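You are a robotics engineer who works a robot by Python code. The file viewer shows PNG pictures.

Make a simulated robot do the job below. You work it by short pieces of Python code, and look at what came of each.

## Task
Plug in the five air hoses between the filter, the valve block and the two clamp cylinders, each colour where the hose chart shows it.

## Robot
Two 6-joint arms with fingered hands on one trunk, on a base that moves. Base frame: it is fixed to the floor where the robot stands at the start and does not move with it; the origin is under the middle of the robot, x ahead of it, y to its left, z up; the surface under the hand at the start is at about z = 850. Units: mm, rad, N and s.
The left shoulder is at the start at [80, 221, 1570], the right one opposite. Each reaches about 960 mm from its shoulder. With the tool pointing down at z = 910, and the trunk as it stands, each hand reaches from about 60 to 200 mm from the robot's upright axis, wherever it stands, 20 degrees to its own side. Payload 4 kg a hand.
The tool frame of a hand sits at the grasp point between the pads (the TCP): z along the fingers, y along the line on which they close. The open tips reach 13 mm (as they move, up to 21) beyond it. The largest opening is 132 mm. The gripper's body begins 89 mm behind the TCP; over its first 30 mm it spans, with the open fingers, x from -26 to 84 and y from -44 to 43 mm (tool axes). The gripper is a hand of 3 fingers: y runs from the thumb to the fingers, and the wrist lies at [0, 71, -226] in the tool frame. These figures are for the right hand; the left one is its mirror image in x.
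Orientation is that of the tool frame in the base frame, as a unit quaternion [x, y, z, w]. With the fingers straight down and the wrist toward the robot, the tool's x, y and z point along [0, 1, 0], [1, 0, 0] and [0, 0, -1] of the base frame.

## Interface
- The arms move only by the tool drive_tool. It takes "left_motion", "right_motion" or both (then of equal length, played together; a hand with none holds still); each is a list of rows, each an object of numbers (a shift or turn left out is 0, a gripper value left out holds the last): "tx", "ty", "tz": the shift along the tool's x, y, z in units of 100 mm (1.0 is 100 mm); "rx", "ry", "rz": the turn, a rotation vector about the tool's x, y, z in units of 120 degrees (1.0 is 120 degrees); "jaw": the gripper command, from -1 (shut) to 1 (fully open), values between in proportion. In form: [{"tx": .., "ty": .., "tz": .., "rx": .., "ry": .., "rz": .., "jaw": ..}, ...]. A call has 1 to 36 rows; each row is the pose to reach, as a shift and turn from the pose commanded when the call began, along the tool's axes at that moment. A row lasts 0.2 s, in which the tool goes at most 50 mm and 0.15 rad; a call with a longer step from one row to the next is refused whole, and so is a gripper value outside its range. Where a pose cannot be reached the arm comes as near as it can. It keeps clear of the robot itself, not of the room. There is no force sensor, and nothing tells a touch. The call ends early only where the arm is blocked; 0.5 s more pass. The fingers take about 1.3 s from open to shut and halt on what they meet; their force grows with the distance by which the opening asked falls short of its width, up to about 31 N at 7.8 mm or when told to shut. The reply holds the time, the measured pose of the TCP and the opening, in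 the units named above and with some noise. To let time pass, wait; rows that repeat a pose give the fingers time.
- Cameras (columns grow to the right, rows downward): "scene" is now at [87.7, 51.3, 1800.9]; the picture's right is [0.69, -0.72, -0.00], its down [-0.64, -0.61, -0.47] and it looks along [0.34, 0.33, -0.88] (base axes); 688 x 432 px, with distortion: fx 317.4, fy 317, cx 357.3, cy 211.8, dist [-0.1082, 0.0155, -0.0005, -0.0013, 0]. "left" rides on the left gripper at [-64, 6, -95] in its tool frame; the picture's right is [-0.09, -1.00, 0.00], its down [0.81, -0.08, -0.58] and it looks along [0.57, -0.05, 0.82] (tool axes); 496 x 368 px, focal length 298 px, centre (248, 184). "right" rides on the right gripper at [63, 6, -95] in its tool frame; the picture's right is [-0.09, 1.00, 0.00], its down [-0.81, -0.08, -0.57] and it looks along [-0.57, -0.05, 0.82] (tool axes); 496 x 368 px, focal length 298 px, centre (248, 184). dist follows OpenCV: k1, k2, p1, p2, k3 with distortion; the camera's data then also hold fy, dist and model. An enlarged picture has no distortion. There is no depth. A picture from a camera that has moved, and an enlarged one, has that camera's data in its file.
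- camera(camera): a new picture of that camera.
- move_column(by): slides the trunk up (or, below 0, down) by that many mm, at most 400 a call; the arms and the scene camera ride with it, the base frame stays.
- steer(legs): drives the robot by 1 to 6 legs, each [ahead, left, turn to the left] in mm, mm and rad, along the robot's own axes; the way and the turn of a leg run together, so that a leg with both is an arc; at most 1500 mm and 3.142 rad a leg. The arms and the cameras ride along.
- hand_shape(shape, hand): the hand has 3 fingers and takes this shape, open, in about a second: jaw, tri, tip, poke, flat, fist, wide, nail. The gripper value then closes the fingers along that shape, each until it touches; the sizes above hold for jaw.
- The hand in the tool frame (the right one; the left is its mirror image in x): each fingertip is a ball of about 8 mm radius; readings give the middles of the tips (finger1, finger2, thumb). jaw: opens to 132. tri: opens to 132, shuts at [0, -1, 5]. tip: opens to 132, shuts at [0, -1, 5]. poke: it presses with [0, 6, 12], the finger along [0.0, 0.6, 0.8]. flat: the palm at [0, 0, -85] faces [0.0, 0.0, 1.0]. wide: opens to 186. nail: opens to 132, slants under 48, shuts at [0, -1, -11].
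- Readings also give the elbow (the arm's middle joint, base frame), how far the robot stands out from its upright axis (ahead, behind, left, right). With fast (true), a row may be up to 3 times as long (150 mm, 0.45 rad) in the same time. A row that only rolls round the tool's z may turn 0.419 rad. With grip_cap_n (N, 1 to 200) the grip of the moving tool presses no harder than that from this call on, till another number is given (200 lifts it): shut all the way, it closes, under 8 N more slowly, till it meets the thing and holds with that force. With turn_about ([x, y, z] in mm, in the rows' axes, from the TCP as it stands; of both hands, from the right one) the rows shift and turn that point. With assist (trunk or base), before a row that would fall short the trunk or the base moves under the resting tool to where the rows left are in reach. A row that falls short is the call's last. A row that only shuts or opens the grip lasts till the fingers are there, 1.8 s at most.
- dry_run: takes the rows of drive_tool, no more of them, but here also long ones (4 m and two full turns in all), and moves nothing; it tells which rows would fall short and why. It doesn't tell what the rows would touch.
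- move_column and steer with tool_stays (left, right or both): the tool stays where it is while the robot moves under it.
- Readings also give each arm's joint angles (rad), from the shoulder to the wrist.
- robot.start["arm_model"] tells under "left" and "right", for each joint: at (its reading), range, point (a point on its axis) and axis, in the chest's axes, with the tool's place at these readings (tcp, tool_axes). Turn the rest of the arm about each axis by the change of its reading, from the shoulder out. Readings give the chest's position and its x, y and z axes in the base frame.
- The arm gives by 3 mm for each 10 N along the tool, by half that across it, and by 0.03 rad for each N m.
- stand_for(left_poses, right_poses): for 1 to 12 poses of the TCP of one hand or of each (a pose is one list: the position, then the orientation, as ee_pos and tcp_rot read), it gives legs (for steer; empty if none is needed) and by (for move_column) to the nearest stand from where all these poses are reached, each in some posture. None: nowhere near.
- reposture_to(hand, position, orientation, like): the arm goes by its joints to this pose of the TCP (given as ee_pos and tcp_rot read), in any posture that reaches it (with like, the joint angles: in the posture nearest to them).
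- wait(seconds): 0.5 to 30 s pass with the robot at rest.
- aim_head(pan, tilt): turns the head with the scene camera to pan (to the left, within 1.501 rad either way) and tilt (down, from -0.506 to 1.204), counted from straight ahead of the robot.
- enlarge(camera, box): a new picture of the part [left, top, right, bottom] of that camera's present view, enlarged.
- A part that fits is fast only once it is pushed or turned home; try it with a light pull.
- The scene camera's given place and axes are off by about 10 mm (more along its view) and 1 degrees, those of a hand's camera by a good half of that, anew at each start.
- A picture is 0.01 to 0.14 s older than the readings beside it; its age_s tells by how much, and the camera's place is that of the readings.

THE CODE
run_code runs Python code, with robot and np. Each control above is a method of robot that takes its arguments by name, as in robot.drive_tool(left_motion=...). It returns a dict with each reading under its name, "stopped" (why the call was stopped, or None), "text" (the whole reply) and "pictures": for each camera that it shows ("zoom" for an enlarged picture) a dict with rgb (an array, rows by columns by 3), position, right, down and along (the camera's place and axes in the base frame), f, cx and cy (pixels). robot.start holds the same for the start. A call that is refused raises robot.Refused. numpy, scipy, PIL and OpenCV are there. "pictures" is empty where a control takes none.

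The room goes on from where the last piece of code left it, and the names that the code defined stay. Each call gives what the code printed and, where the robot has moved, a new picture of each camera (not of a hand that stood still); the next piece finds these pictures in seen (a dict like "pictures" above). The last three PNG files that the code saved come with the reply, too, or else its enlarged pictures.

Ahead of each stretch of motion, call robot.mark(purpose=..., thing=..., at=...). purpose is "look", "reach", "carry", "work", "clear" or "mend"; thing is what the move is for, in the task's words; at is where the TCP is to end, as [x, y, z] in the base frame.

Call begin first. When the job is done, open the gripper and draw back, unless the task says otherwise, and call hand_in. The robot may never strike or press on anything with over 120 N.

Request:
begin()

```text
The code runs in /workdir/runs/start0.
time: 0.0
left_ee_pos: [728.5, 221.3, 1038.7]
left_tcp_rot: [0.685, 0.685, 0.174, 0.175]
left_finger_gap: 131.8
left_shape: jaw
left_fingertips: [[-12.3, 73.9, 4.7], [11.6, 74.4, 5.9], [-0.1, -75.4, 3.8]]
left_joint angles: [0.0, 0.641, 0.0, 0.986, 0.0, -1.824, 0.0]
left_elbow: [335.8, 218.6, 1290.4]
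right_ee_pos: [523.9, 88.1, 985.6]
right_tcp_rot: [0.707, 0.707, -0.002, 0.0]
right_finger_gap: 131.6
right_shape: jaw
right_fingertips: [[12.2, 73.4, 5.0], [-11.8, 73.8, 4.3], [0.1, -74.4, 4.2]]
right_joint angles: [-0.543, 0.674, 0.0, 0.752, 0.377, -2.019, 0.604]
right_elbow: [307.6, -86.8, 1298.7]
trunk travel left (down, up): [-822.0, 18.0]
robot x, y, heading: [-2.1, 1.3, 0.001]
stands out: [807.0, 290.0, 294.0, 318.0]
chest position: [5.5, 2.2, 1569.2]
chest axes: [[1.0, 0.0, -0.0034], [0.0, 1.0, -0.0009], [0.0034, 0.0009, 1.0]]
head pan, tilt: [0.766, 1.079]
at 0 s; pictures: scene, right, left
```

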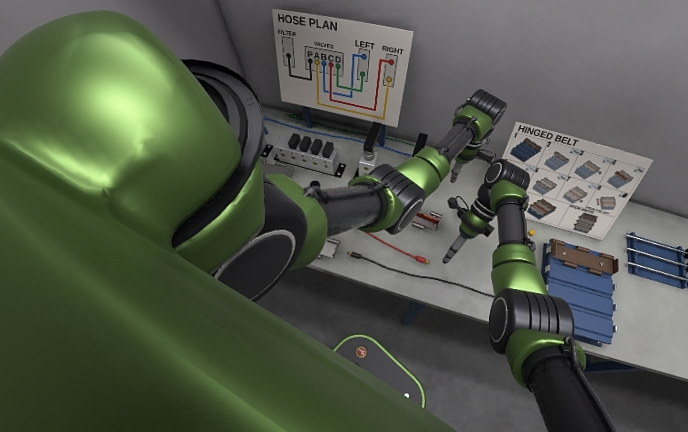

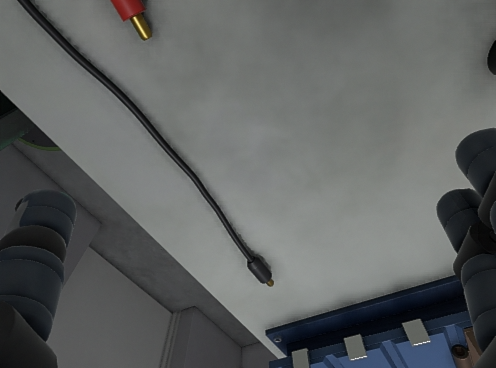

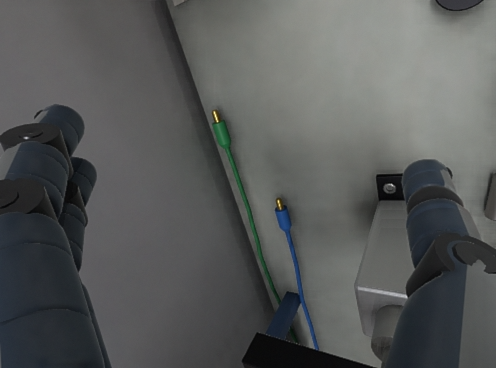

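```python
print(robot.start.keys())
print(robot.start['arm_model'])
from PIL import Image
def sv(p,name):
    Image.fromarray(np.asarray(p['rgb']).astype('uint8')).save(name)
for k,p in robot.start['pictures'].items():
    print(k,{a:b for a,b in p.items() if a!='rgb'})
r=robot.enlarge(camera='scene',box=[265,0,425,135]); sv(r['pictures']['zoom'],'a.png')
r=robot.enlarge(camera='scene',box=[250,100,450,230]); sv(r['pictures']['zoom'],'b.png')
r=robot.enlarge(camera='scene',box=[300,170,520,320]); sv(r['pictures']['zoom'],'c.png')
print({a:b for a,b in r['pictures']['zoom'].items() if a!='rgb'})
```

```text
dict_keys(['stopped', 'text', 'time', 'left_ee_pos', 'left_tcp_rot', 'left_finger_gap', 'left_shape', 'left_fingertips', 'left_joint angles', 'left_elbow', 'right_ee_pos', 'right_tcp_rot', 'right_finger_gap', 'right_shape', 'right_fingertips', 'right_joint angles', 'right_elbow', 'trunk travel left (down, up)', 'robot x, y, heading', 'stands out', 'chest position', 'chest axes', 'head pan, tilt', 'pictures', 'arm_model'])
{'left': {'at': [0.0, 0.64071, 0.0, 0.98698, 0.0, -1.82352, -0.00017], 'range': [[-1.8675, 1.8675], [-1.15192, 2.16421], [0.0, 0.0], [0.03491, 2.56563], [-2.86234, 2.86234], [-2.00713, 2.00713], [-3.00197, 3.00197]], 'point': [[74.3, 219.4, 104.2], [74.7, 219.5, 0.6], [142.2, 219.5, -89.4], [330.2, 219.7, -276.5], [441.7, 219.7, -307.8], [673.9, 219.7, -293.8], [660.5, 219.8, -362.5]], 'axis': [[-0.0034, -0.0009, 1.0], [0.0, -1.0, -0.0009], [0.0, 0.0, 0.0], [0.0, -1.0, -0.0009], [-0.9982, 0.0001, -0.0602], [0.0, -1.0, -0.0009], [0.1913, -0.0009, 0.9815]], 'slides': [False, False, False, False, False, False, False], 'tcp': [721.3, 219.9, -525.4], 'tool_axes': [[0.0002, 1.0, 0.0009], [0.8749, -0.0006, 0.4843], [0.4843, 0.0007, -0.8749]]}, 'right': {'at':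 [-0.54297, 0.6737, 0.0, 0.75294, 0.37612, -2.01865, 0.60319], 'range': [[-1.8675, 1.8675], [-1.15192, 2.16421], [0.0, 0.0], [0.03491, 2.56563], [-2.86234, 2.86234], [-2.00713, 2.00713], [-3.00197, 3.00197]], 'point': [[74.3, -222.3, 103.8], [74.7, -222.2, 0.2], [135.1, -185.9, -87.5], [301.3, -85.7, -268.3], [389.5, -32.5, -321.2], [586.7, 86.4, -353.8], [542.0, 86.5, -407.7]], 'axis': [[0.0034, 0.0009, -1.0], [0.5167, -0.8561, 0.001], [0.0, 0.0, 0.0], [0.5167, -0.8561, 0.001], [0.8477, 0.5115, -0.1403], [0.4367, -0.8232, -0.3628], [-0.6385, 0.0005, -0.7696]], 'slides': [False, False, False, False, False, False, False], 'tcp': [517.2, 86.6, -579.8], 'tool_axes': [[-0.0001, 1.0, 0.0007], [1.0, 0.0001, 0.0056], [0.0056, 0.0007, -1.0]]}}
scene {'position': array([  87.7,   51.3, 1800.9]), 'right': array([ 0.694 , -0.72  , -0.0017]), 'down': array([-0.6362, -0.6121, -0.4696]), 'along': array([ 0.3371,  0.327 , -0.8829]), 'f': 317.4, 'cx': 357.3, 'cy': 211.8, 'fy': 317.0, 'dist': array([-0.1082,  0.0155, -0.0005, -0.0013,  0.    ]), 'model': 'radial', 'age_s': 0.032}
right {'position': array([ 530.5,  152.2, 1080.5]), 'right': array([ 9.956e-01, -9.330e-02, -5.000e-04]), 'down': array([-0.076 , -0.8139,  0.576 ]), 'along': array([-0.0541, -0.5734, -0.8175]), 'f': 297.9, 'cx': 248.0, 'cy': 184.0, 'age_s': 0.045}
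left {'position': array([ 690. ,  159.5, 1124. ]), 'right': array([-0.8748, -0.0933, -0.4755]), 'down': array([-0.3412,  0.8153,  0.4679]), 'along': array([ 0.344 ,  0.5715, -0.745 ]), 'f': 297.9, 'cx': 248.0, 'cy': 184.0, 'age_s': 0.042}
{'position': array([  87.7,   51.3, 1800.9]), 'right': array([ 0.694 , -0.72  , -0.0017]), 'down': array([-0.6362, -0.6121, -0.4696]), 'along': array([ 0.3371,  0.327 , -0.8829]), 'f': 878.0, 'cx': 188.7, 'cy': 119.4, 'age_s': 0.032}
at 0 s; pictures: a.png, b.png, c.png
```

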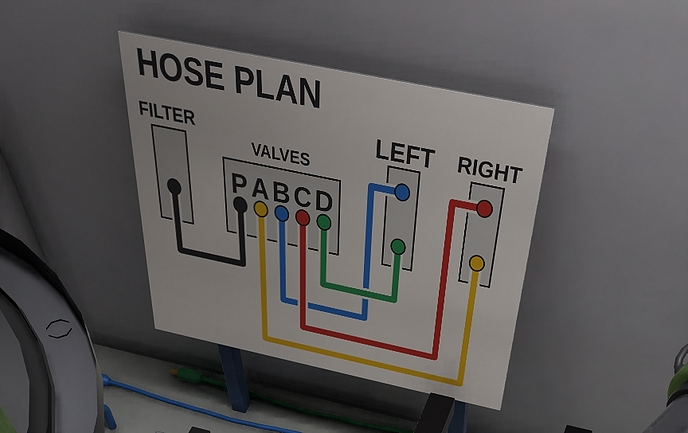

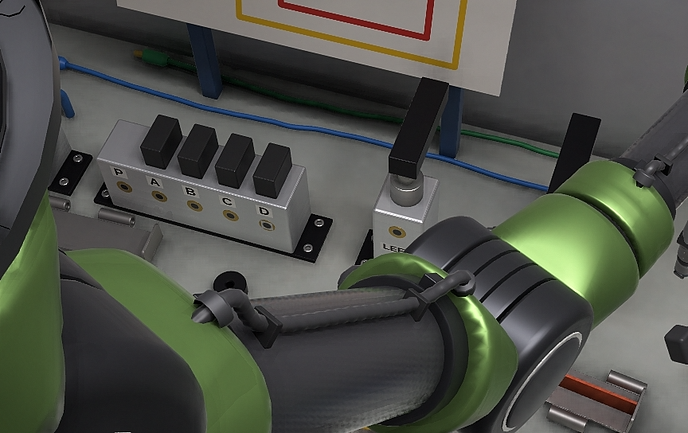

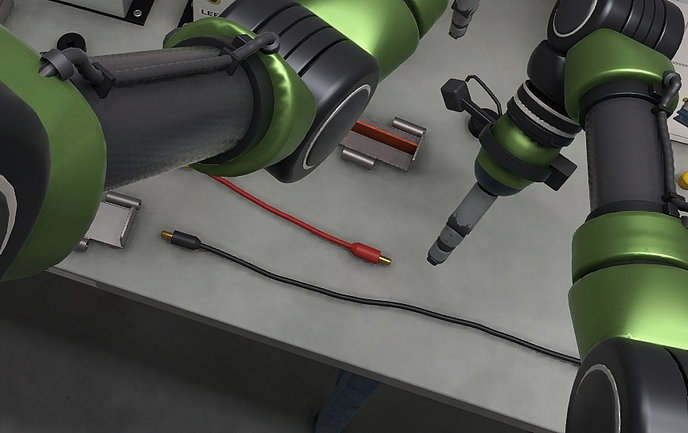

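```python
import cv2
from scipy.spatial.transform import Rotation as Rot
np.set_printoptions(precision=1,suppress=True,linewidth=150)
def ray(p,u,v):
    if 'dist' in p and p['dist'] is not None:
        K=np.array([[p['f'],0,p['cx']],[0,p.get('fy',p['f']),p['cy']],[0,0,1]])
        x,y=cv2.undistortPointsIter(np.array([[[u,v]]],float),K,np.array(p['dist']),None,None,(3,100,1e-9))[0,0]
    else:
        x=(u-p['cx'])/p['f']; y=(v-p['cy'])/p['f']
    d=x*p['right']+y*p['down']+p['along']
    return np.array(p['position'],float),d/np.linalg.norm(d)
def onz(p,u,v,z=850):
    o,d=ray(p,u,v); return o+d*(z-o[2])/d[2]
def proj(p,X):
    X=np.asarray(X,float)-p['position']
    c=np.array([X@p['right'],X@p['down'],X@p['along']])
    x,y=c[0]/c[2],c[1]/c[2]
    if 'dist' in p and p['dist'] is not None:
        k1,k2,p1,p2,k3=p['dist']; r2=x*x+y*y; s=1+k1*r2+k2*r2*r2+k3*r2**3
        x,y=x*s+2*p1*x*y+p2*(r2+2*x*x), y*s+p1*(r2+2*y*y)+2*p2*x*y
    return np.array([p['cx']+p['f']*x,p['cy']+p.get('fy',p['f'])*y])
def tri(obs):
    A=np.zeros((3,3));b=np.zeros(3)
    rs=[ray(p,u,v) for p,u,v in obs]
    for o,d in rs:
        M=np.eye(3)-np.outer(d,d);A+=M;b+=M@o
    X=np.linalg.solve(A,b)
    return X,[round(float(np.linalg.norm(np.cross(X-o,d))),1) for o,d in rs]
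S0=robot.start['pictures']['scene'];L0=robot.start['pictures']['left'];R0=robot.start['pictures']['right']
for n,(u,v) in dict(edge1=(316,260),edge2=(490,327),edge3=(680,378),blackL=(352,254),redR=(428,262),valveL=(268,162),valveR=(338,178),leftcyl=(366,172),wall1=(300,115),wall2=(680,212),filt=(265,155),tray=(427,220),tray2=(328,247),chartleg=(304,128)).items():
    print(n,onz(S0,u,v))
print('green',onz(L0,216,112,857),onz(L0,225,145,857),'blue',onz(L0,279,199,857),onz(L0,286,228,857))
print('black',onz(R0,270,285,857),onz(R0,253,258,857),'red',onz(R0,146,38,857))
```

```text
edge1 [236.5 377.7 850. ]
edge2 [ 444.9 -142.5  850. ]
edge3 [ 715.5 -687.7  850. ]
blackL [329.7 310.1 850. ]
redR [476.1 118.1 850. ]
valveL [371.2 791.3 850. ]
valveR [502.  549.4 850. ]
leftcyl [591.1 494.7 850. ]
wall1 [612.7 886.8 850. ]
wall2 [1311.3 -493.5  850. ]
filt [383.8 826.2 850. ]
tray [590.9 212.7 850. ]
tray2 [293.3 382.3 850. ]
chartleg [576.6 820.4 850. ]
green [862.2 286.7 857. ] [848.3 323.3 857. ] blue [771.7 368.3 857. ] [756. 406. 857.]
black [ 528.2 -155.3  857. ] [ 511.9 -105.3  857. ] red [457.8 123.2 857. ]
at 0 s; pictures: none, as the robot has not moved
```

```python
def zoom(cam,box,name=None):
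    r=robot.enlarge(camera=cam,box=[int(round(b)) for b in box]); p=r['pictures']['zoom']
    if name: sv(p,name)
    return p
Z1=zoom('left',[190,95,330,240],'a.png')
Z2=zoom('right',[225,235,305,295],'b.png')
Z3=zoom('scene',[400,245,445,275],'c.png')
for z in (Z1,Z2,Z3): print({a:b for a,b in z.items() if a!='rgb'},z['rgb'].shape)
```

```text
{'position': array([ 690. ,  159.5, 1124. ]), 'right': array([-0.9, -0.1, -0.5]), 'down': array([-0.3,  0.8,  0.5]), 'along': array([ 0.3,  0.6, -0.7]), 'f': 756.0, 'cx': 217.5, 'cy': 225.9, 'age_s': 0.042} (368, 496, 3)
{'position': array([ 530.5,  152.2, 1080.5]), 'right': array([ 1. , -0.1, -0. ]), 'down': array([-0.1, -0.8,  0.6]), 'along': array([-0.1, -0.6, -0.8]), 'f': 1827.0, 'cx': 143.7, 'cy': -312.8, 'age_s': 0.045} (368, 496, 3)
{'position': array([  87.7,   51.3, 1800.9]), 'right': array([ 0.7, -0.7, -0. ]), 'down': array([-0.6, -0.6, -0.5]), 'along': array([ 0.3,  0.3, -0.9]), 'f': 4033.5, 'cx': -493.8, 'cy': -403.3, 'age_s': 0.032} (433, 688, 3)
at 0 s; pictures: a.png, b.png, c.png
```

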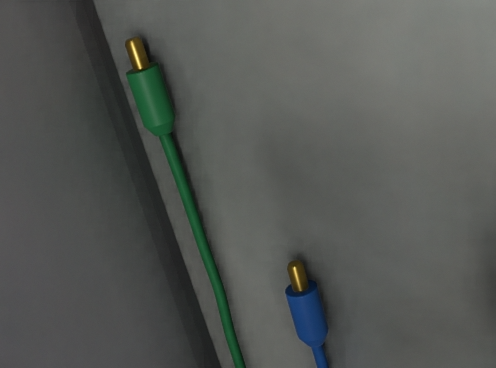

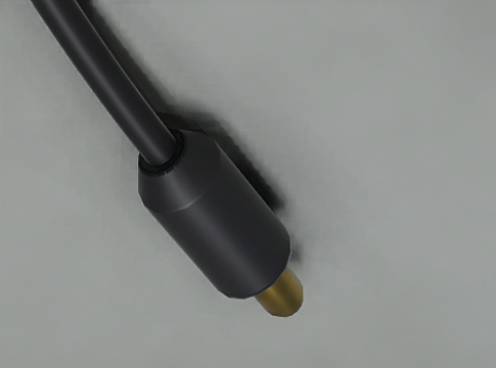

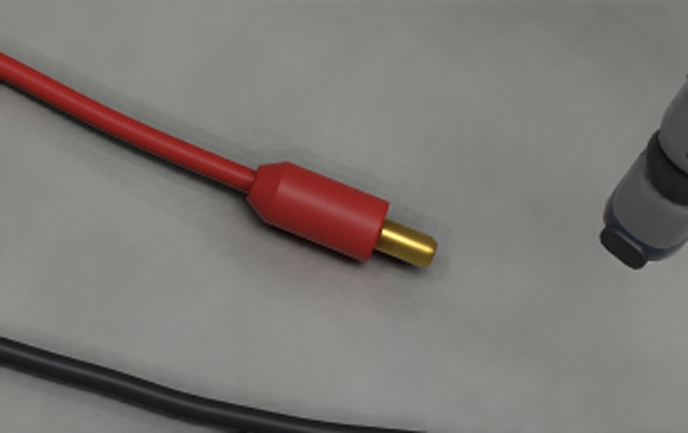

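```python
from scipy.optimize import least_squares
np.set_printoptions(precision=2,suppress=True,linewidth=150)
AM=robot.start['arm_model']
ST=dict(robot.start)
def upd(r):
    for k,v in r.items():
        if k not in('pictures','text','stopped'): ST[k]=v
    return r
def chestT(st=None):
    st=st or ST
    T=np.eye(4);T[:3,:3]=np.array(st['chest axes']).T;T[:3,3]=st['chest position'];return T
def fk(h,q,pts=False):
    m=AM[h];T=np.eye(4);P=[]
    for i in range(7):
        p=np.array(m['point'][i]);P.append(T[:3,:3]@p+T[:3,3])
        if i==2: continue
        a=np.array(m['axis'][i]);a=a/np.linalg.norm(a)
        R=Rot.from_rotvec(a*(q[i]-m['at'][i])).as_matrix()
        A=np.eye(4);A[:3,:3]=R;A[:3,3]=p-R@p
        T=T@A
    E=np.eye(4);E[:3,:3]=Rot.from_matrix(np.array(m['tool_axes']).T).as_matrix();E[:3,3]=m['tcp']
    return (T@E,np.array(P)) if pts else T@E
def poseT(h,st=None):
    st=st or ST
    T=np.eye(4);T[:3,:3]=Rot.from_quat(st[h+'_tcp_rot']).as_matrix();T[:3,3]=st[h+'_ee_pos'];return T
for h in('left','right'):
    print(chestT()@fk(h,ST[h+'_joint angles'])-poseT(h))
IDX=[0,1,3,4,5,6]
def ik(h,T,C,q0):
    Tc=np.linalg.inv(C)@T
    rg=np.array(AM[h]['range'])[IDX]
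    def f(x):
        q=np.zeros(7);q[IDX]=x;F=fk(h,q)
        return np.r_[F[:3,3]-Tc[:3,3],300*Rot.from_matrix(F[:3,:3].T@Tc[:3,:3]).as_rotvec()]
    x0=np.clip(np.array(q0)[IDX],rg[:,0]+1e-3,rg[:,1]-1e-3)
    s=least_squares(f,x0,bounds=(rg[:,0],rg[:,1]),xtol=1e-6,ftol=1e-6,max_nfev=60)
    q=np.zeros(7);q[IDX]=s.x
    return q,np.linalg.norm(s.fun)
def mkT(p,x,z):
    z=np.array(z,float);z/=np.linalg.norm(z);x=np.array(x,float);x=x-z*(x@z);x/=np.linalg.norm(x)
    T=np.eye(4);T[:3,0]=x;T[:3,1]=np.cross(z,x);T[:3,2]=z;T[:3,3]=p;return T
def mkC(x,y,hd,z):
    C=np.eye(4);C[:3,:3]=Rot.from_euler('z',hd).as_matrix();C[:3,3]=[x,y,z];return C
def allik(h,T,C,n=12):
    rg=np.array(AM[h]['range']);rs=np.random.RandomState(0);out=[]
    for i in range(n):
        q0=rg[:,0]+(rg[:,1]-rg[:,0])*rs.rand(7);q0[0]*=.3;q0[1]=.6;q0[3]=1.2
        q,e=ik(h,T,C,q0)
        if e<1 and not any(np.abs(q-o).max()<.05 for o in out): out.append(q)
    return out
for zc in (1569,1400):
  for d in (400,550,700):
    for y in (-200,0):
        T=mkT([d,y,890],[-1,0,0],[0,0,-1])
        print(zc,d,y,[list(np.round(q,2)) for q in allik('right',T,mkC(0,0,0,zc),8)])
```

```text
[[-0.   -0.    0.   -3.69]
 [ 0.   -0.    0.    0.34]
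 [ 0.    0.    0.    2.23]
 [ 0.    0.    0.    0.  ]]
[[ 0.    0.    0.   -3.45]
 [ 0.   -0.    0.    0.19]
 [ 0.    0.   -0.    1.92]
 [ 0.    0.    0.    0.  ]]
1569 400 -200 [[np.float64(-0.28), np.float64(-0.1), np.float64(0.0), np.float64(1.55), np.float64(-0.67), np.float64(-1.66), np.float64(-1.28)], [np.float64(-0.28), np.float64(-0.1), np.float64(0.0), np.float64(1.55), np.float64(2.47), np.float64(1.66), np.float64(1.86)]]
1569 400 0 [[np.float64(-0.73), np.float64(0.18), np.float64(0.0), np.float64(1.23), np.float64(-0.52), np.float64(-1.88), np.float64(-0.88)], [np.float64(-0.73), np.float64(0.18), np.float64(0.0), np.float64(1.23), np.float64(2.62), np.float64(1.88), np.float64(2.26)]]
1569 550 -200 [[np.float64(-0.19), np.float64(0.33), np.float64(0.0), np.float64(1.02), np.float64(-0.68), np.float64(-1.52), np.float64(-1.28)], [np.float64(-0.19), np.float64(0.33), np.float64(0.0), np.float64(1.02), np.float64(2.46), np.float64(1.52), np.float64(1.86)]]
1569 550 0 [[np.float64(-0.55), np.float64(0.72), np.float64(0.0), np.float64(0.35), np.float64(-0.58), np.float64(-1.5), np.float64(-0.85)], [np.float64(-0.55), np.float64(0.72), np.float64(0.0), np.float64(0.34), np.float64(2.56), np.float64(1.5), np.float64(2.3)]]
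1569 700 -200 []
1569 700 0 []
1400 400 -200 []
1400 400 0 []
1400 550 -200 [[np.float64(-0.19), np.float64(0.29), np.float64(0.0), np.float64(1.57), np.float64(-0.74), np.float64(-1.92), np.float64(-1.62)], [np.float64(-0.19), np.float64(0.29), np.float64(0.0), np.float64(1.57), np.float64(2.41), np.float64(1.92), np.float64(1.52)]]
1400 550 0 []
1400 700 -200 [[np.float64(-0.15), np.float64(0.78), np.float64(0.0), np.float64(0.77), np.float64(-0.69), np.float64(-1.65), np.float64(-1.44)], [np.float64(-0.15), np.float64(0.78), np.float64(0.0), np.float64(0.77), np.float64(2.45), np.float64(1.65), np.float64(1.7)]]
1400 700 0 []
at 0 s; pictures: none, as the robot has not moved
```

```python
Z1=zoom('scene',[150,0,330,160],'a.png')
Z2=zoom('scene',[290,230,560,432],'b.png')
a=onz(L0,166,0);b=onz(L0,262,270);print(a,b,np.arctan2(-(b-a)[0],(b-a)[1]))
hd=0.42;U=np.array([np.cos(hd),np.sin(hd),0]);V=np.array([-np.sin(hd),np.cos(hd),0])
print(a@U,b@U)
for px in [(215,3),(240,70)]:
    o,d=ray(S0,*px);t=(a@U-o@U)/(d@U);X=o+t*d;print(X,X@V)
```

```text
[931.36 187.9  850.  ] [778.57 507.26 850.  ] 0.4462334668509067
927.0351380558504 917.7487489763886
[ 520.78 1107.31 1275.51] 798.7163421736393
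[ 522.61 1103.22 1012.27] 794.2365921640653
at 0 s; pictures: a.png, b.png
```

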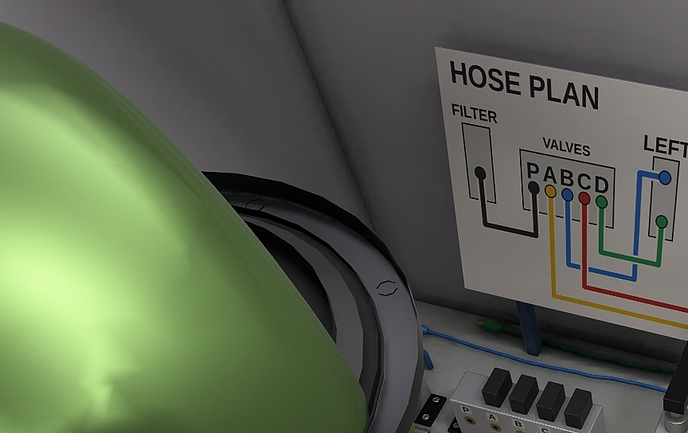

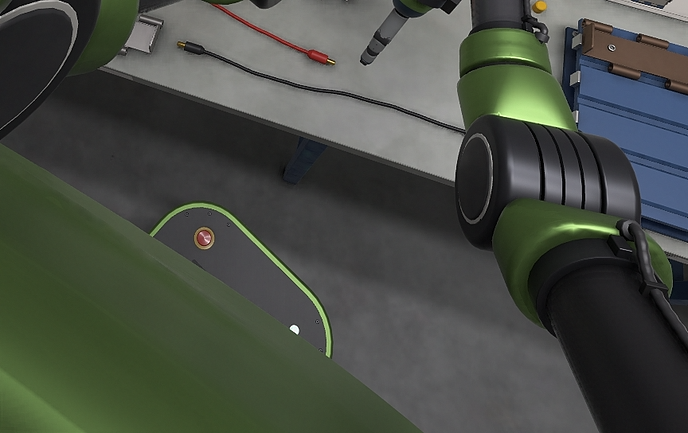

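```python
Zb=zoom('scene',[250,100,450,230])
print(tri([(Zb,600,118),(L0,258,334)]),tri([(Zb,570,113),(L0,258,334)]),tri([(Zb,600,118),(L0,243,360)]))
def fmt(q): return np.round(q,2).tolist()
def insR(h,a,yaw=0,p=(0,0,0),roll=0):
    # tool orientation for a plug pointing along heading yaw, hand tilted forward by a
    u=np.array([np.cos(yaw),np.sin(yaw),0]);dn=np.array([0,0,-1.])
    dn=Rot.from_rotvec(u*roll).apply(dn)
    z=dn*np.cos(a)+u*np.sin(a)
    x=u*np.cos(a)-dn*np.sin(a)
    return mkT(p,-x if h=='right' else x,z)
C=chestT()
for a in (0,.2,.4):
  for h,s in(('left',1),('right',-1)):
    T=insR(h,a,0,(430,s*350,1080))
    q,e=ik(h,T,C,ST[h+'_joint angles']);F,P=fk(h,q,True)
    print(a,h,fmt(q),round(e,1),(C[:3,:3]@P[3]+C[:3,3]),(C[:3,:3]@P[5]+C[:3,3]))
```

```text
(array([ 728.34,  364.01, 1025.29]), [13.3, 13.3]) (array([ 732.33,  399.08, 1004.91]), [11.5, 11.5]) (array([ 724.44,  362.25, 1040.22]), [6.2, 6.2])
0 left [0.16, -0.02, 0.0, 2.04, -0.71, -1.81, -1.98] 0.0 [ 108.99  226.4  1193.56] [ 430.06  279.29 1305.57]
0 right [0.17, -0.02, 0.0, 2.04, -0.71, -1.8, -1.98] 0.0 [ 109.18 -224.91 1193.57] [ 429.92 -279.24 1305.61]
0.2 left [0.19, -0.14, 0.0, 2.15, -0.65, -1.64, -1.85] 0.0 [  64.27  218.65 1192.78] [ 385.24  279.29 1301.08]
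0.2 right [0.19, -0.14, 0.0, 2.14, -0.65, -1.64, -1.86] 0.0 [  64.54 -216.95 1192.76] [ 385.1  -279.25 1301.11]
0.4 left [0.22, -0.27, 0.0, 2.22, -0.61, -1.43, -1.72] 0.0 [  17.77  207.93 1197.89] [ 342.21  279.29 1287.78]
0.4 right [0.22, -0.27, 0.0, 2.22, -0.6, -1.43, -1.72] 0.0 [  18.17 -205.96 1197.82] [ 342.07 -279.25 1287.79]
at 0 s; pictures: 010_zoom.png
```

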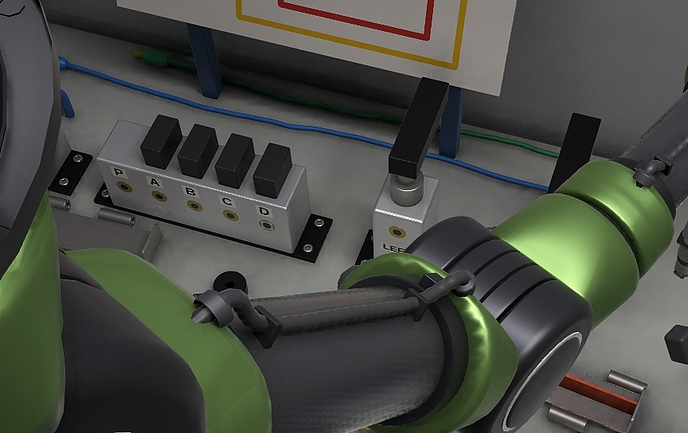

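```python
from scipy.interpolate import PchipInterpolator
from scipy.spatial.transform import Slerp
def path(T0,wps,n=None,vmax=45,wmax=0.135,minrows=2,ease=True):
    Ts=[T0]+list(wps)
    seg=[max(np.linalg.norm(b[:3,3]-a[:3,3])/vmax,Rot.from_matrix(a[:3,:3].T@b[:3,:3]).magnitude()/wmax,1e-3) for a,b in zip(Ts,Ts[1:])]
    s=np.r_[0,np.cumsum(seg)]
    P=PchipInterpolator(s,np.array([T[:3,3] for T in Ts])) 
    SL=Slerp(s,Rot.from_matrix([T[:3,:3] for T in Ts]))
    def at(x):
        T=np.eye(4);T[:3,3]=P(x);T[:3,:3]=SL(x).as_matrix();return T
    xs=np.linspace(0,s[-1],300);D=[at(x) for x in xs]
    c=np.r_[0,np.cumsum([max(np.linalg.norm(b[:3,3]-a[:3,3])/vmax,Rot.from_matrix(a[:3,:3].T@b[:3,:3]).magnitude()/wmax,1e-9) for a,b in zip(D,D[1:])])]
    L=c[-1]
    if n is None: n=max(minrows,int(np.ceil(L+(1.4 if ease and L>1 else 0))))
    w=np.ones(n)
    if ease and n>=4: w[0]=.55;w[-1]=.3;w[-2]=.75
    elif ease and n>=2: w[-1]=.6
    f=np.cumsum(w)/w.sum()
    return [at(min(np.interp(x*L,c,xs),s[-1])) for x in f]
def rows(T0,Ts,jaw=None):
    out=[]
    for i,T in enumerate(Ts):
        D=np.linalg.inv(T0)@T;rv=Rot.from_matrix(D[:3,:3]).as_rotvec()/np.radians(120)
        r=dict(tx=D[0,3]/100,ty=D[1,3]/100,tz=D[2,3]/100,rx=rv[0],ry=rv[1],rz=rv[2])
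        j=jaw[i] if isinstance(jaw,(list,np.ndarray)) else jaw
        if j is not None: r['jaw']=j
        out.append({k:float(v) for k,v in r.items()})
    return out
CMD={}
def brief(r):
    print('t',r.get('time'),'stopped',r.get('stopped'))
    for h in('left','right'):
        print(' ',h,ST[h+'_ee_pos'],'gap',ST[h+'_finger_gap'],'q',ST[h+'_joint angles'])
def drive(left=None,right=None,jl=None,jr=None,T0=None,**kw):
    a={};T0=T0 or {}
    for h,Ts,j in(('left',left,jl),('right',right,jr)):
        if Ts is not None: a[h+'_motion']=rows(T0.get(h,poseT(h)),Ts,j)
    r=upd(robot.drive_tool(**a,**kw));brief(r)
    for h,Ts in(('left',left),('right',right)):
        if Ts is not None:
            D=np.linalg.inv(Ts[-1])@poseT(h);print('  err',h,poseT(h)[:3,3]-Ts[-1][:3,3],Rot.from_matrix(D[:3,:3]).as_rotvec().round(3).tolist())
    if r['stopped']: print(r['text'])
    return r
def both(wl,wr,**kw):
    n=max(len(path(poseT('left'),wl,**kw)),len(path(poseT('right'),wr,**kw)))
    return path(poseT('left'),wl,n=n,**kw),path(poseT('right'),wr,n=n,**kw)
TL=insR('left',.2,0,(450,340,1090));TR=insR('right',.2,0,(450,-340,1090))
def mid(A,B,f,p):
    T=np.eye(4);T[:3,:3]=Slerp([0,1],Rot.from_matrix([A[:3,:3],B[:3,:3]]))(f).as_matrix();T[:3,3]=p;return T
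pl,pr=both([mid(poseT('left'),TL,.25,(630,225,1105)),TL],[mid(poseT('right'),TR,.3,(505,-30,1040)),TR])
print(len(pl))
d=robot.dry_run(left_motion=rows(poseT('left'),pl),right_motion=rows(poseT('right'),pr));print(d['text'])
```

```text
14
left hand would fall short: row 2, 3, 4, 5, 6, 7, 8, 9, 10, 11, 12, 13, 14 (row 2: joint 5 at its end (1 is at the shoulder); short by 13.0 mm and 0.035 rad; another posture of the arm reaches the last pose; with assist the robot looks for a place from which the rows are in reach)
right hand would fall short: row 1, 2, 3, 4, 5, 6, 7, 8, 9, 10, 11, 12, 13, 14 (row 1: joint 5 at its end (1 is at the shoulder); short by 19.0 mm and 0.07 rad; another posture of the arm reaches the last pose; with assist the robot looks for a place from which the rows are in reach)
left fingertips at the last pose, as now bent (base frame): [[437.0, 265.0, 1084.0], [461.0, 265.0, 1089.0], [449.0, 414.0, 1088.0]]
right fingertips at the last pose, as now bent (base frame): [[438.0, -267.0, 1083.0], [461.0, -267.0, 1088.0], [449.0, -416.0, 1086.0]]
at 0 s; pictures: scene
```

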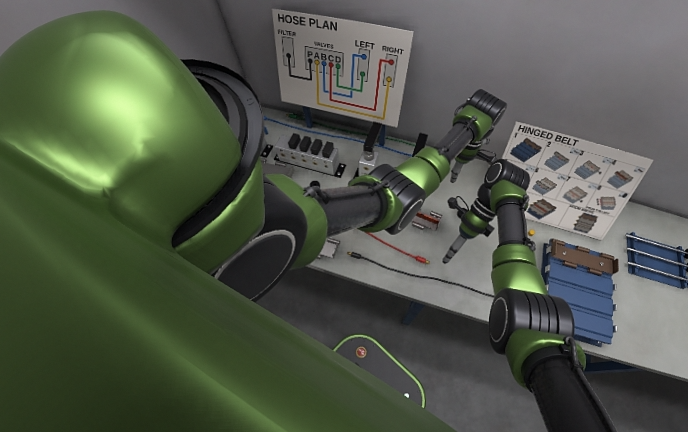

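```python
def jwps(h,T1,k=8,q1=None,bump=None):
    C=chestT();q0=np.array(ST[h+'_joint angles'])
    if q1 is None:
        q1,e=ik(h,T1,C,q0)
        if e>1: print('IK err',e)
    T0=poseT(h);off=T0[:3,3]-(C@fk(h,q0))[:3,3];out=[]
    for f in np.linspace(0,1,k+1)[1:]:
        q=q0+(q1-q0)*f
        if bump is not None: q=q+np.array(bump)*np.sin(np.pi*f)
        T=C@fk(h,q);T[:3,3]+=off*(1-f);out.append(T)
    return out
wl=jwps('left',TL,bump=[0,.05,0,.15,0,.05,0]);wr=jwps('right',TR,bump=[0,0,0,0.05,0,.05,0])
for a,b in zip(wl,wr):print(a[:3,3],b[:3,3])
pl,pr=both(wl,wr);print(len(pl))
d=robot.dry_run(left_motion=rows(poseT('left'),pl),right_motion=rows(poseT('right'),pr));print(d['text'])
```

```text
[ 741.84  231.97 1075.03] [574.63  56.28 985.77]
[ 738.94  243.48 1109.3 ] [610.26  14.55 996.87]
[ 719.85  256.15 1133.56] [ 627.26  -35.66 1013.01]
[ 686.57  270.33 1143.34] [ 624.89  -92.28 1029.29]
[ 641.25  286.19 1138.66] [ 604.3  -153.3  1043.38]
[ 585.49  303.52 1123.55] [ 567.21 -216.72 1055.98]
[ 520.86  321.71 1104.78] [ 515.25 -280.04 1070.13]
[ 450.  340. 1090.] [ 450. -340. 1090.]
17
every row is in reach
left fingertips at the last pose, as now bent (base frame): [[437.0, 265.0, 1084.0], [461.0, 265.0, 1089.0], [449.0, 414.0, 1088.0]]
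right fingertips at the last pose, as now bent (base frame): [[438.0, -267.0, 1083.0], [461.0, -267.0, 1088.0], [449.0, -416.0, 1086.0]]
at 0 s; pictures: scene
```

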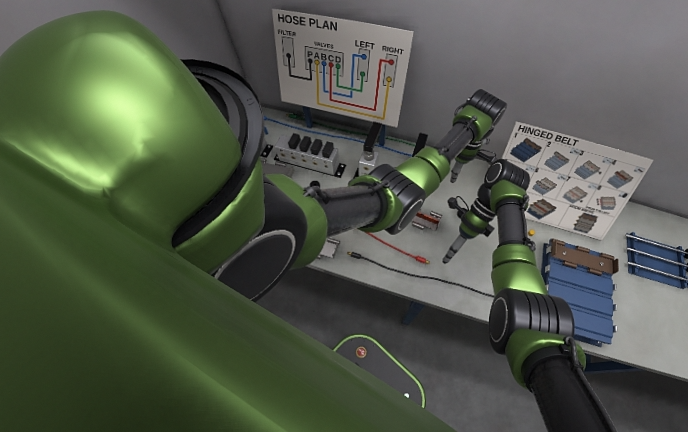

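```python
robot.mark(purpose='reach',thing='air hoses',at=[450,340,1090])
r=drive(pl,pr)
def leg_to(x,y,hd):
    x0,y0,h0=ST['robot x, y, heading'];th=hd-h0
    d=Rot.from_euler('z',-(h0+th/2)).apply([x-x0,y-y0,0])
    k=np.sinc(th/2/np.pi)
    return [float(d[0]/k),float(d[1]/k),float(th)]
hd=0.43;U=np.array([np.cos(hd),np.sin(hd),0]);V=np.array([-np.sin(hd),np.cos(hd),0])
g=V*260+U*0
robot.mark(purpose='reach',thing='air hoses',at=list(g+U*450+V*340+[0,0,1090]))
r=upd(robot.steer(legs=[leg_to(g[0],g[1],hd)]));print(r['stopped'],ST['robot x, y, heading'])
r=upd(robot.aim_head(pan=0,tilt=1.0));print(r['text'])
```

```text
t 4.7 stopped None
  left [447.9, 339.5, 1090.1] gap 131.8 q [0.145, -0.093, 0.0, 2.126, -0.67, -1.686, -1.845]
  right [450.4, -340.5, 1088.2] gap 131.6 q [0.154, -0.093, 0.0, 2.124, -0.66, -1.681, -1.84]
  err left [-2.1 -0.5  0.1] [0.006, 0.0, 0.001]
  err right [ 0.4 -0.5 -1.8] [-0.004, -0.004, 0.002]
None [-105.5, 232.7, 0.429]
time: 9.1
left_ee_pos: [161.4, 731.8, 1088.9]
left_tcp_rot: [0.973, 0.21, 0.096, -0.023]
left_finger_gap: 131.8
left_shape: jaw
left_fingertips: [[-12.3, 73.9, 4.7], [11.6, 74.4, 5.9], [-0.1, -75.4, 3.8]]
left_joint angles: [0.145, -0.094, 0.0, 2.126, -0.67, -1.686, -1.845]
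left_elbow: [-120.3, 474.1, 1192.9]
right_ee_pos: [443.0, 111.2, 1089.3]
right_tcp_rot: [-0.208, 0.973, 0.023, 0.099]
right_finger_gap: 131.6
right_shape: jaw
right_fingertips: [[12.2, 73.4, 5.0], [-11.8, 73.8, 4.3], [0.1, -74.4, 4.2]]
right_joint angles: [0.154, -0.093, 0.0, 2.124, -0.66, -1.681, -1.841]
right_elbow: [62.1, 68.2, 1194.3]
trunk travel left (down, up): [-822.0, 18.0]
robot x, y, heading: [-105.6, 232.7, 0.429]
stands out: [472.0, 290.0, 426.0, 427.0]
chest position: [-103.1, 236.9, 1570.9]
chest axes: [[0.9106, 0.4132, -0.0015], [-0.4132, 0.9106, 0.0], [0.0014, 0.0007, 1.0]]
head pan, tilt: [0.0, 1.002]
at 9 s; pictures: scene, right, left
```

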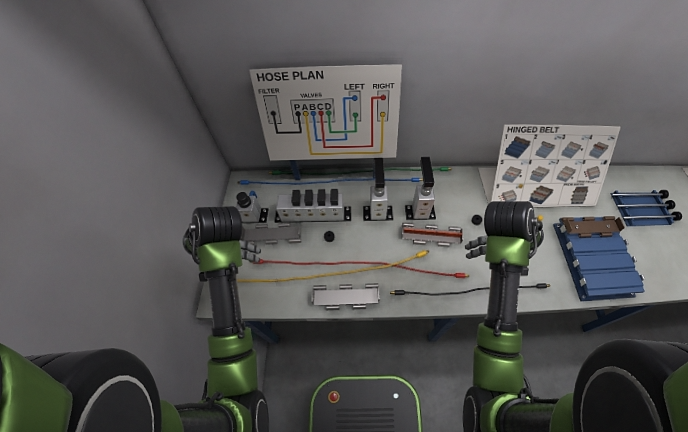

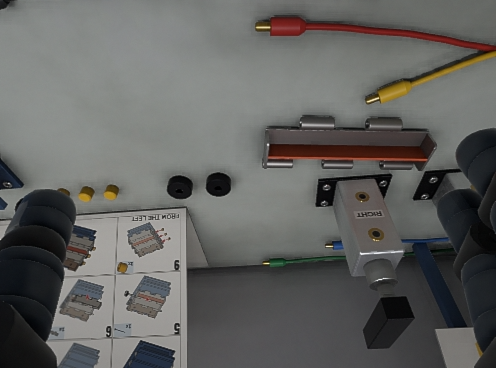

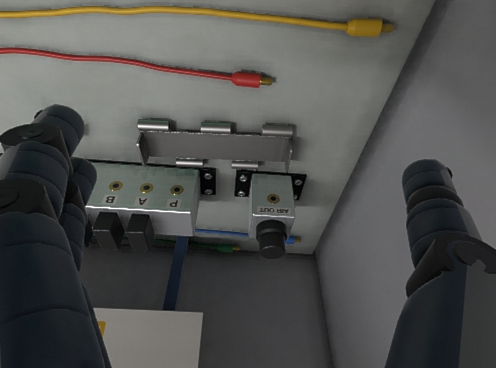

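```python
S1=seen['scene'];L1=seen['left'];R1=seen['right']
ZA=zoom('scene',[225,150,365,250],'a.png')
ZB=zoom('scene',[345,145,495,255],'b.png')
ZC=zoom('scene',[195,150,565,330],'c.png')
```

```text
at 9 s; pictures: a.png, b.png, c.png
```

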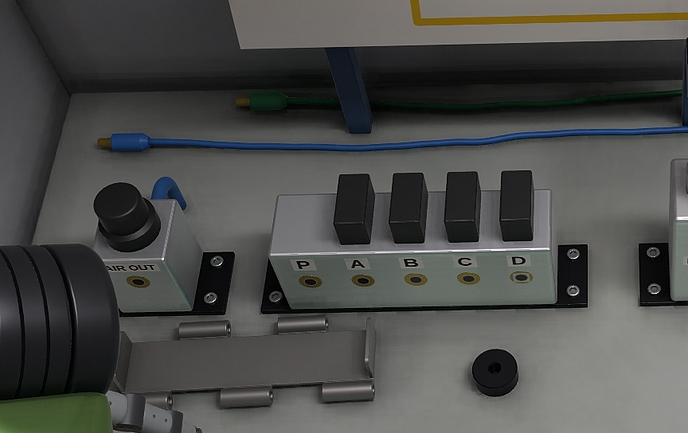

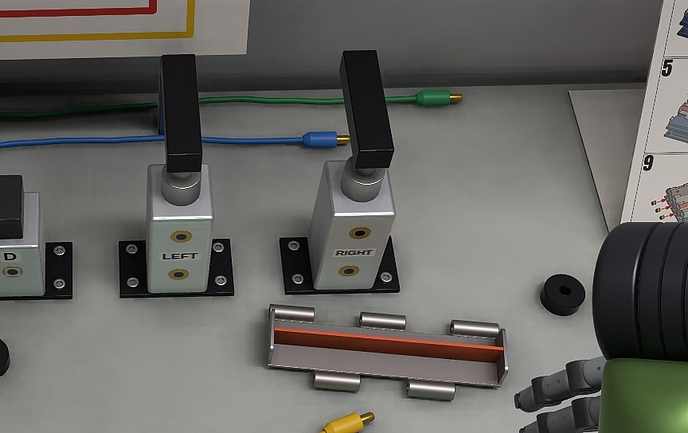

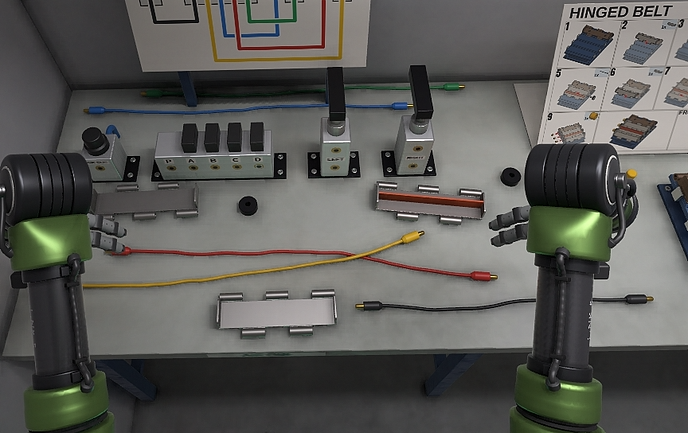

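```python
ZL=zoom('left',[85,110,215,230],'a.png')
ZL2=zoom('left',[200,110,330,265],'b.png')
ZR=zoom('right',[290,105,450,295],'c.png')
```

```text
at 9 s; pictures: a.png, b.png, c.png
```

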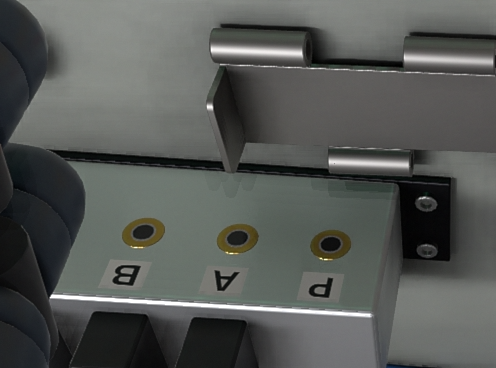

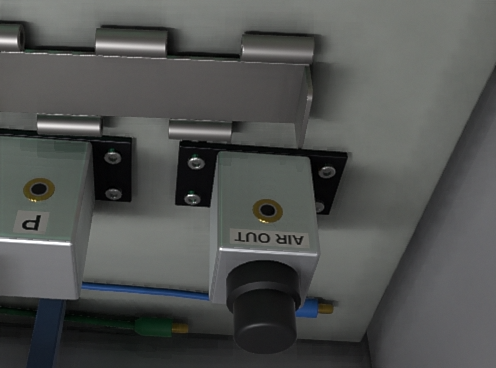

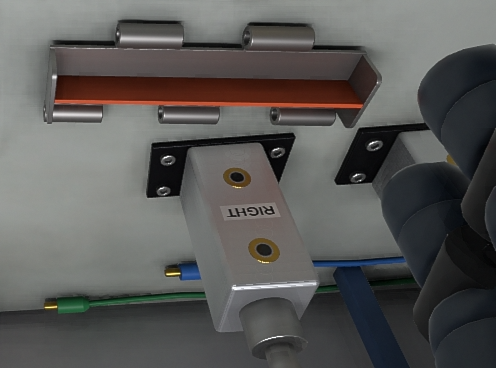

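```python
def tb(X): X=np.asarray(X,float);return np.array([X@U,X@V,X[2]])
def fb(u,v,z): return U*u+V*v+np.array([0,0,z])
def ringfit(p,c=None,dbg=None):
    im=np.asarray(p['rgb']).astype(np.float32);im=cv2.GaussianBlur(im,(0,0),1.2)
    R,G,B=im[...,0],im[...,1],im[...,2]
    s=((R+G)/2-B)/(R+G+B+20)
    thr=0.5*(np.percentile(s,99)+np.median(s))
    m=(s>thr).astype(np.uint8)
    m=cv2.morphologyEx(m,cv2.MORPH_CLOSE,np.ones((3,3)))
    cs,_=cv2.findContours(m,cv2.RETR_EXTERNAL,cv2.CHAIN_APPROX_NONE)
    H,W=m.shape;c=np.array([W/2,H/2]) if c is None else np.array(c)
    cs=[k for k in cs if len(k)>40]
    k=min(cs,key=lambda k:np.linalg.norm(k[:,0].mean(0)-c))
    e=cv2.fitEllipse(k)
    if dbg is not None:
        d=np.asarray(p['rgb']).astype(np.uint8).copy();cv2.ellipse(d,e,(255,0,0),1);dbg.append(d)
    return e
def montage(ims,name,cols=4,w=300):
    ims=[cv2.resize(np.asarray(i).astype(np.uint8),(w,int(w*.72))) for i in ims]
    while len(ims)%cols: ims.append(np.zeros_like(ims[0]))
    Image.fromarray(np.vstack([np.hstack(ims[i:i+cols]) for i in range(0,len(ims),cols)])).save(name)
def rez(cam,Z,u,v,half):
    o,d=ray(Z,u,v);c=proj({'scene':S1,'left':L1,'right':R1}[cam],o+d*500)
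    return zoom(cam,[c[0]-half*1.4,c[1]-half,c[0]+half*1.4,c[1]+half])
OBS=[];dbg=[]
lst=[('scene',ZA,dict(F=(138,282),P=(310,282),A=(363,281),B=(415,280),C=(468,279),D=(521,278))),('scene',ZB,dict(Lu=(181,236),Ll=(178,274),Ru=(359,233),Rl=(348,271))),
('left',ZL,dict(P=(331,244),A=(237,238),B=(143,232))),('left',ZL2,dict(F=(268,210))),('right',ZR,dict(Rl=(237,178),Ru=(264,250)))]
for cam,Z,dd in lst:
    for n,(u,v) in dd.items():
        p=rez(cam,Z,u,v,6 if cam=='scene' else 12);e=ringfit(p,dbg=dbg)
        q={k:v for k,v in p.items() if k!='rgb'}
        OBS.append(dict(cam=cam,view='1'+cam,name=n,p=q,uv=e[0],size=max(e[1])))
        print(cam,n,np.round(e[0],1),np.round(e[1],1),p['f'])
montage(dbg,'a.png')
for n in 'F P A B Rl Ru'.split():
    X,e=tri([(o['p'],*o['uv']) for o in OBS if o['name']==n]);print(n,tb(X),e)
```

```text
scene F [346.1 218.3] [44.4 95.3] 4033.5
scene P [344.3 215.9] [35.8 69.7] 4033.5
scene A [341.1 213.4] [34.9 68.3] 4033.5
scene B [345.1 210.3] [35.2 68.1] 4033.5
scene C [344.1 219.7] [36.2 68. ] 4033.5
scene D [343.4 216.6] [35.4 64.6] 4033.5
scene Lu [342.5 214.8] [41.8 72.9] 4033.5
scene Ll [346.6 212.6] [35.6 67.5] 4033.5
scene Ru [345.5 215.8] [40.8 74.1] 4033.5
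scene Rl [347.7 213.2] [34.1 67.8] 4033.5
left P [247.2 181.9] [140.4 192.8] 4345.6
left A [249.  181.7] [142.4 204.8] 4477.2
left B [246.  182.5] [135.9 205.9] 4345.6
left F [244.8 195.4] [145.2 191.8] 4477.2
right Rl [253.  179.4] [143.4 209.6] 4345.6
right Ru [251.1 187.5] [173.8 241.7] 4345.6
F [690.08 645.46 888.63] [7.5, 7.5]
P [699.22 507.99 875.45] [5.7, 5.7]
A [700.05 464.4  875.06] [5.2, 5.2]
B [700.55 420.74 875.13] [4.8, 4.8]
Rl [660.8   42.23 931.03] [1.0, 1.0]
Ru [663.29  42.62 984.87] [1.3, 1.3]
at 9 s; pictures: a.png
```

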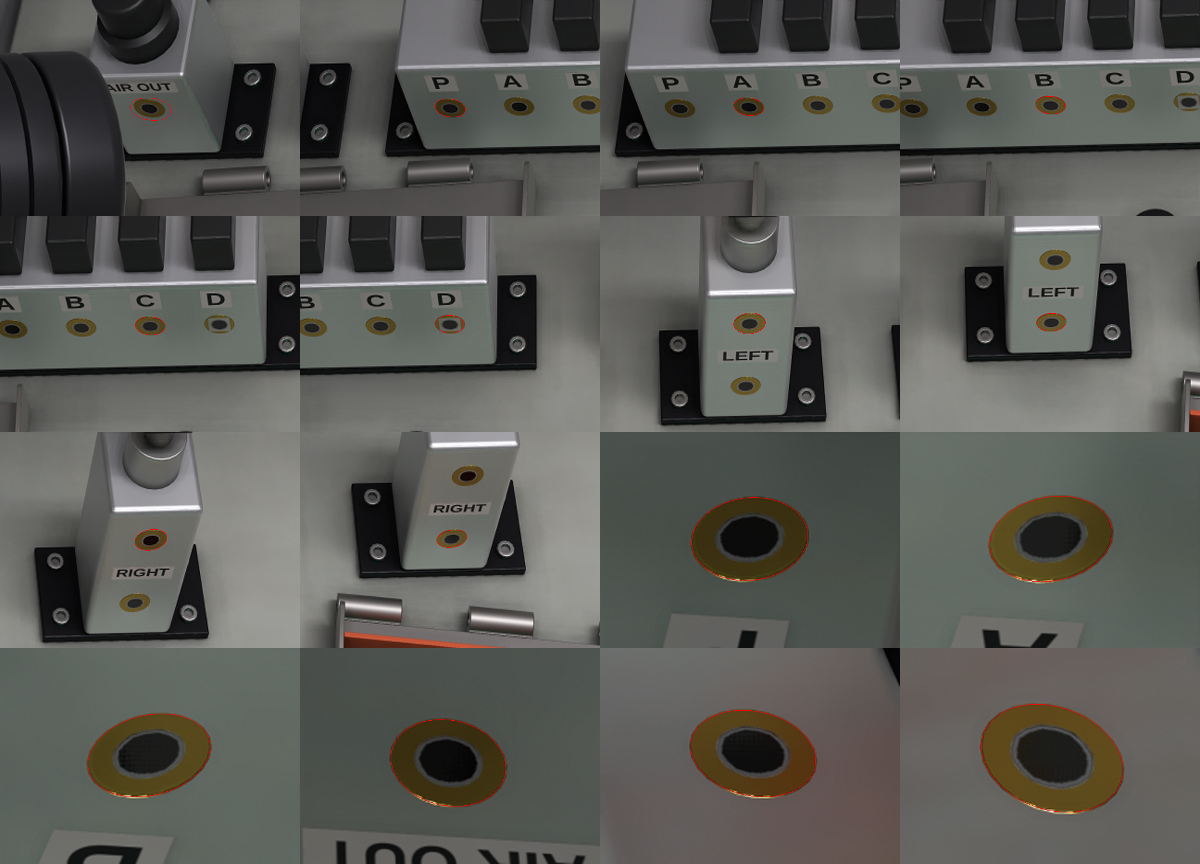

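```python
import time
# faster FK/IK
def _prep(h):
    m=AM[h];A=np.array(m['axis'])[IDX];A=A/np.linalg.norm(A,axis=1)[:,None]
    E=np.eye(4);E[:3,:3]=Rot.from_matrix(np.array(m['tool_axes']).T).as_matrix();E[:3,3]=m['tcp']
    return A,np.array(m['point'])[IDX],np.array(m['at'])[IDX],E,np.array(m['range'])[IDX]
PRE={h:_prep(h) for h in AM}
def _rod(a,t):
    K=np.array([[0,-a[2],a[1]],[a[2],0,-a[0]],[-a[1],a[0],0]]);return np.eye(3)+np.sin(t)*K+(1-np.cos(t))*K@K
def fkj(h,x):
    A,P,at,E,rg=PRE[h];R=np.eye(3);t=np.zeros(3);ax=[];pt=[]
    for i in range(6):
        ax.append(R@A[i]);pt.append(R@P[i]+t);Ri=_rod(A[i],x[i]-at[i]);t=t+R@(P[i]-Ri@P[i]);R=R@Ri
    p=R@E[:3,3]+t;R=R@E[:3,:3];ax=np.array(ax);pt=np.array(pt)
    return p,R,np.vstack([np.cross(ax,p-pt).T,300*ax.T])
def ik(h,T,C,q0,it=40):
    Tc=np.linalg.inv(C)@T;rg=PRE[h][4];x=np.clip(np.array(q0,float)[IDX],rg[:,0],rg[:,1])
    for i in range(it):
        p,R,J=fkj(h,x);e=np.r_[Tc[:3,3]-p,300*cv2.Rodrigues(Tc[:3,:3]@R.T)[0].ravel()];n=np.linalg.norm(e)
        if n<.05:break
        dx=np.linalg.solve(J.T@J+(5+n*2)*np.eye(6),J.T@e);dx*=min(1,.5/np.abs(dx).max())
        x=np.clip(x+dx,rg[:,0],rg[:,1])
    q=np.zeros(7);q[IDX]=x;return q,n
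t0=time.time()
ys=list(range(-600,301,150))
for psi in (-90,-60,0,90):
    print('psi',psi,ys)
    for d in range(300,851,100):
        s=''
        for y in ys:
            T=insR('right',0,np.radians(psi),(d,y,863));best=None
            for zc in (1585,1500,1400,1300):
                az=np.arctan2(y+222,d-75)
                q,e=ik('right',T,mkC(0,0,0,zc),[-az,.3,0,1.2,-.6*np.cos(np.radians(psi)-az),-1.5,np.clip(-1.4-np.radians(psi)+az,-2.9,2.9)])
                if e<1: best=(zc,q[5]);break
            s+=' %4d/%5.2f'%best if best else '      -    '
        print(d,s)
print(time.time()-t0)
```

```text
psi -90 [-600, -450, -300, -150, 0, 150, 300]
300  1585/-1.65 1585/-1.87 1585/-2.00 1585/-2.00 1585/-1.88 1585/-1.66 1400/-1.89
400  1500/-1.88 1585/-1.84 1585/-1.98 1585/-1.98 1585/-1.85 1500/-1.89      -    
500       -     1500/-2.01 1585/-1.80 1585/-1.81      -          -          -    
600       -          -          -          -          -          -          -    
700       -          -          -          -          -          -          -    
800       -          -          -          -          -          -          -    
psi -60 [-600, -450, -300, -150, 0, 150, 300]
300  1585/-1.43 1585/-1.66 1585/-1.87      -     1585/-1.99 1585/-1.77      -    
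400  1585/-1.35 1585/-1.68 1585/-1.87 1585/-1.97 1585/-1.91 1500/-1.99      -    
500  1400/-1.86 1585/-1.41 1585/-1.75 1585/-1.80      -          -          -    
600  1300/-1.88 1400/-1.97 1500/-1.76      -          -          -          -    
700       -          -          -          -          -          -          -    
800       -          -          -          -          -          -          -    
psi 0 [-600, -450, -300, -150, 0, 150, 300]
300  1585/-0.80 1585/-0.99 1585/-1.34 1585/-1.71 1585/-1.88 1585/-1.77      -    
400  1585/-0.85 1585/-1.09 1585/-1.37 1585/-1.63 1585/-1.75 1500/-1.93      -    
500  1500/-1.07 1585/-1.09 1585/-1.33 1585/-1.52 1585/-1.49      -          -    
600  1400/-1.22 1500/-1.23 1500/-1.45 1500/-1.59 1400/-1.89 1300/-1.91      -    
700       -     1400/-1.25 1400/-1.49 1400/-1.57      -          -          -    
800       -          -          -          -          -          -          -    
psi 90 [-600, -450, -300, -150, 0, 150, 300]
300       -          -          -     1585/-0.64 1585/-0.99 1585/-1.11 1500/-1.24
400       -          -          -     1585/-0.65 1585/-0.86 1585/-0.94 1500/-1.02
500       -          -          -     1585/-0.64 1585/-0.74 1585/-0.70 1400/-1.10
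600       -          -          -     1585/-0.54 1585/-0.53 1500/-0.72      -    
700       -          -          -     1500/-0.64 1400/-0.94 1300/-1.06      -    
800       -          -          -          -          -          -          -    
8.32548189163208
at 9 s; pictures: none, as the robot has not moved
```

```python
np.set_printoptions(precision=4)
for i in range(4):
    r=robot.camera(camera='right');p=r['pictures']['right']
    print(p['position'],p['right'],p['along'],r.get('right_ee_pos'),r.get('right_tcp_rot'),r.get('time'))
print(r.keys())
np.set_printoptions(precision=2)
Z1=zoom('scene',[405,155,475,200],'a.png')
Z2=zoom('scene',[455,195,555,275],'b.png')
Z3=zoom('right',[240,225,370,300],'c.png')
for n,px in dict(leg1=(276,341),leg2=(432,340),leg3=(588,330)).items(): print(n,tb(onz(S1,*px,0)))
for z in (200,300,400): print('basefront',z,tb(onz(S1,362,377,z)),tb(onz(S1,311,410,z)),tb(onz(S1,421,410,z)))
```

```text
[ 366.4   83.9 1169. ] [-0.3268  0.9448  0.0222] [ 0.6826  0.2522 -0.6859] None None None
[ 366.4   83.9 1169. ] [-0.3268  0.9448  0.0222] [ 0.6826  0.2522 -0.6859] None None None
[ 366.4   83.9 1169. ] [-0.3268  0.9448  0.0222] [ 0.6826  0.2522 -0.6859] None None None
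[ 366.4   83.9 1169. ] [-0.3268  0.9448  0.0222] [ 0.6826  0.2522 -0.6859] None None None
dict_keys(['stopped', 'text', 'taken', 'pictures'])
leg1 [426.99 701.2    0.  ]
leg2 [ 428.41 -152.41    0.  ]
leg3 [  440.5  -1087.47     0.  ]
basefront 200 [231.52 235.84 200.  ] [ 92.51 463.35 200.  ] [ 87.84 -25.61 200.  ]
basefront 300 [224.08 237.26 300.  ] [ 93.73 450.61 300.  ] [ 89.34  -7.92 300.  ]
basefront 400 [216.65 238.68 400.  ] [ 94.94 437.87 400.  ] [ 90.85   9.77 400.  ]
at 9 s; pictures: a.png, b.png, c.png
```

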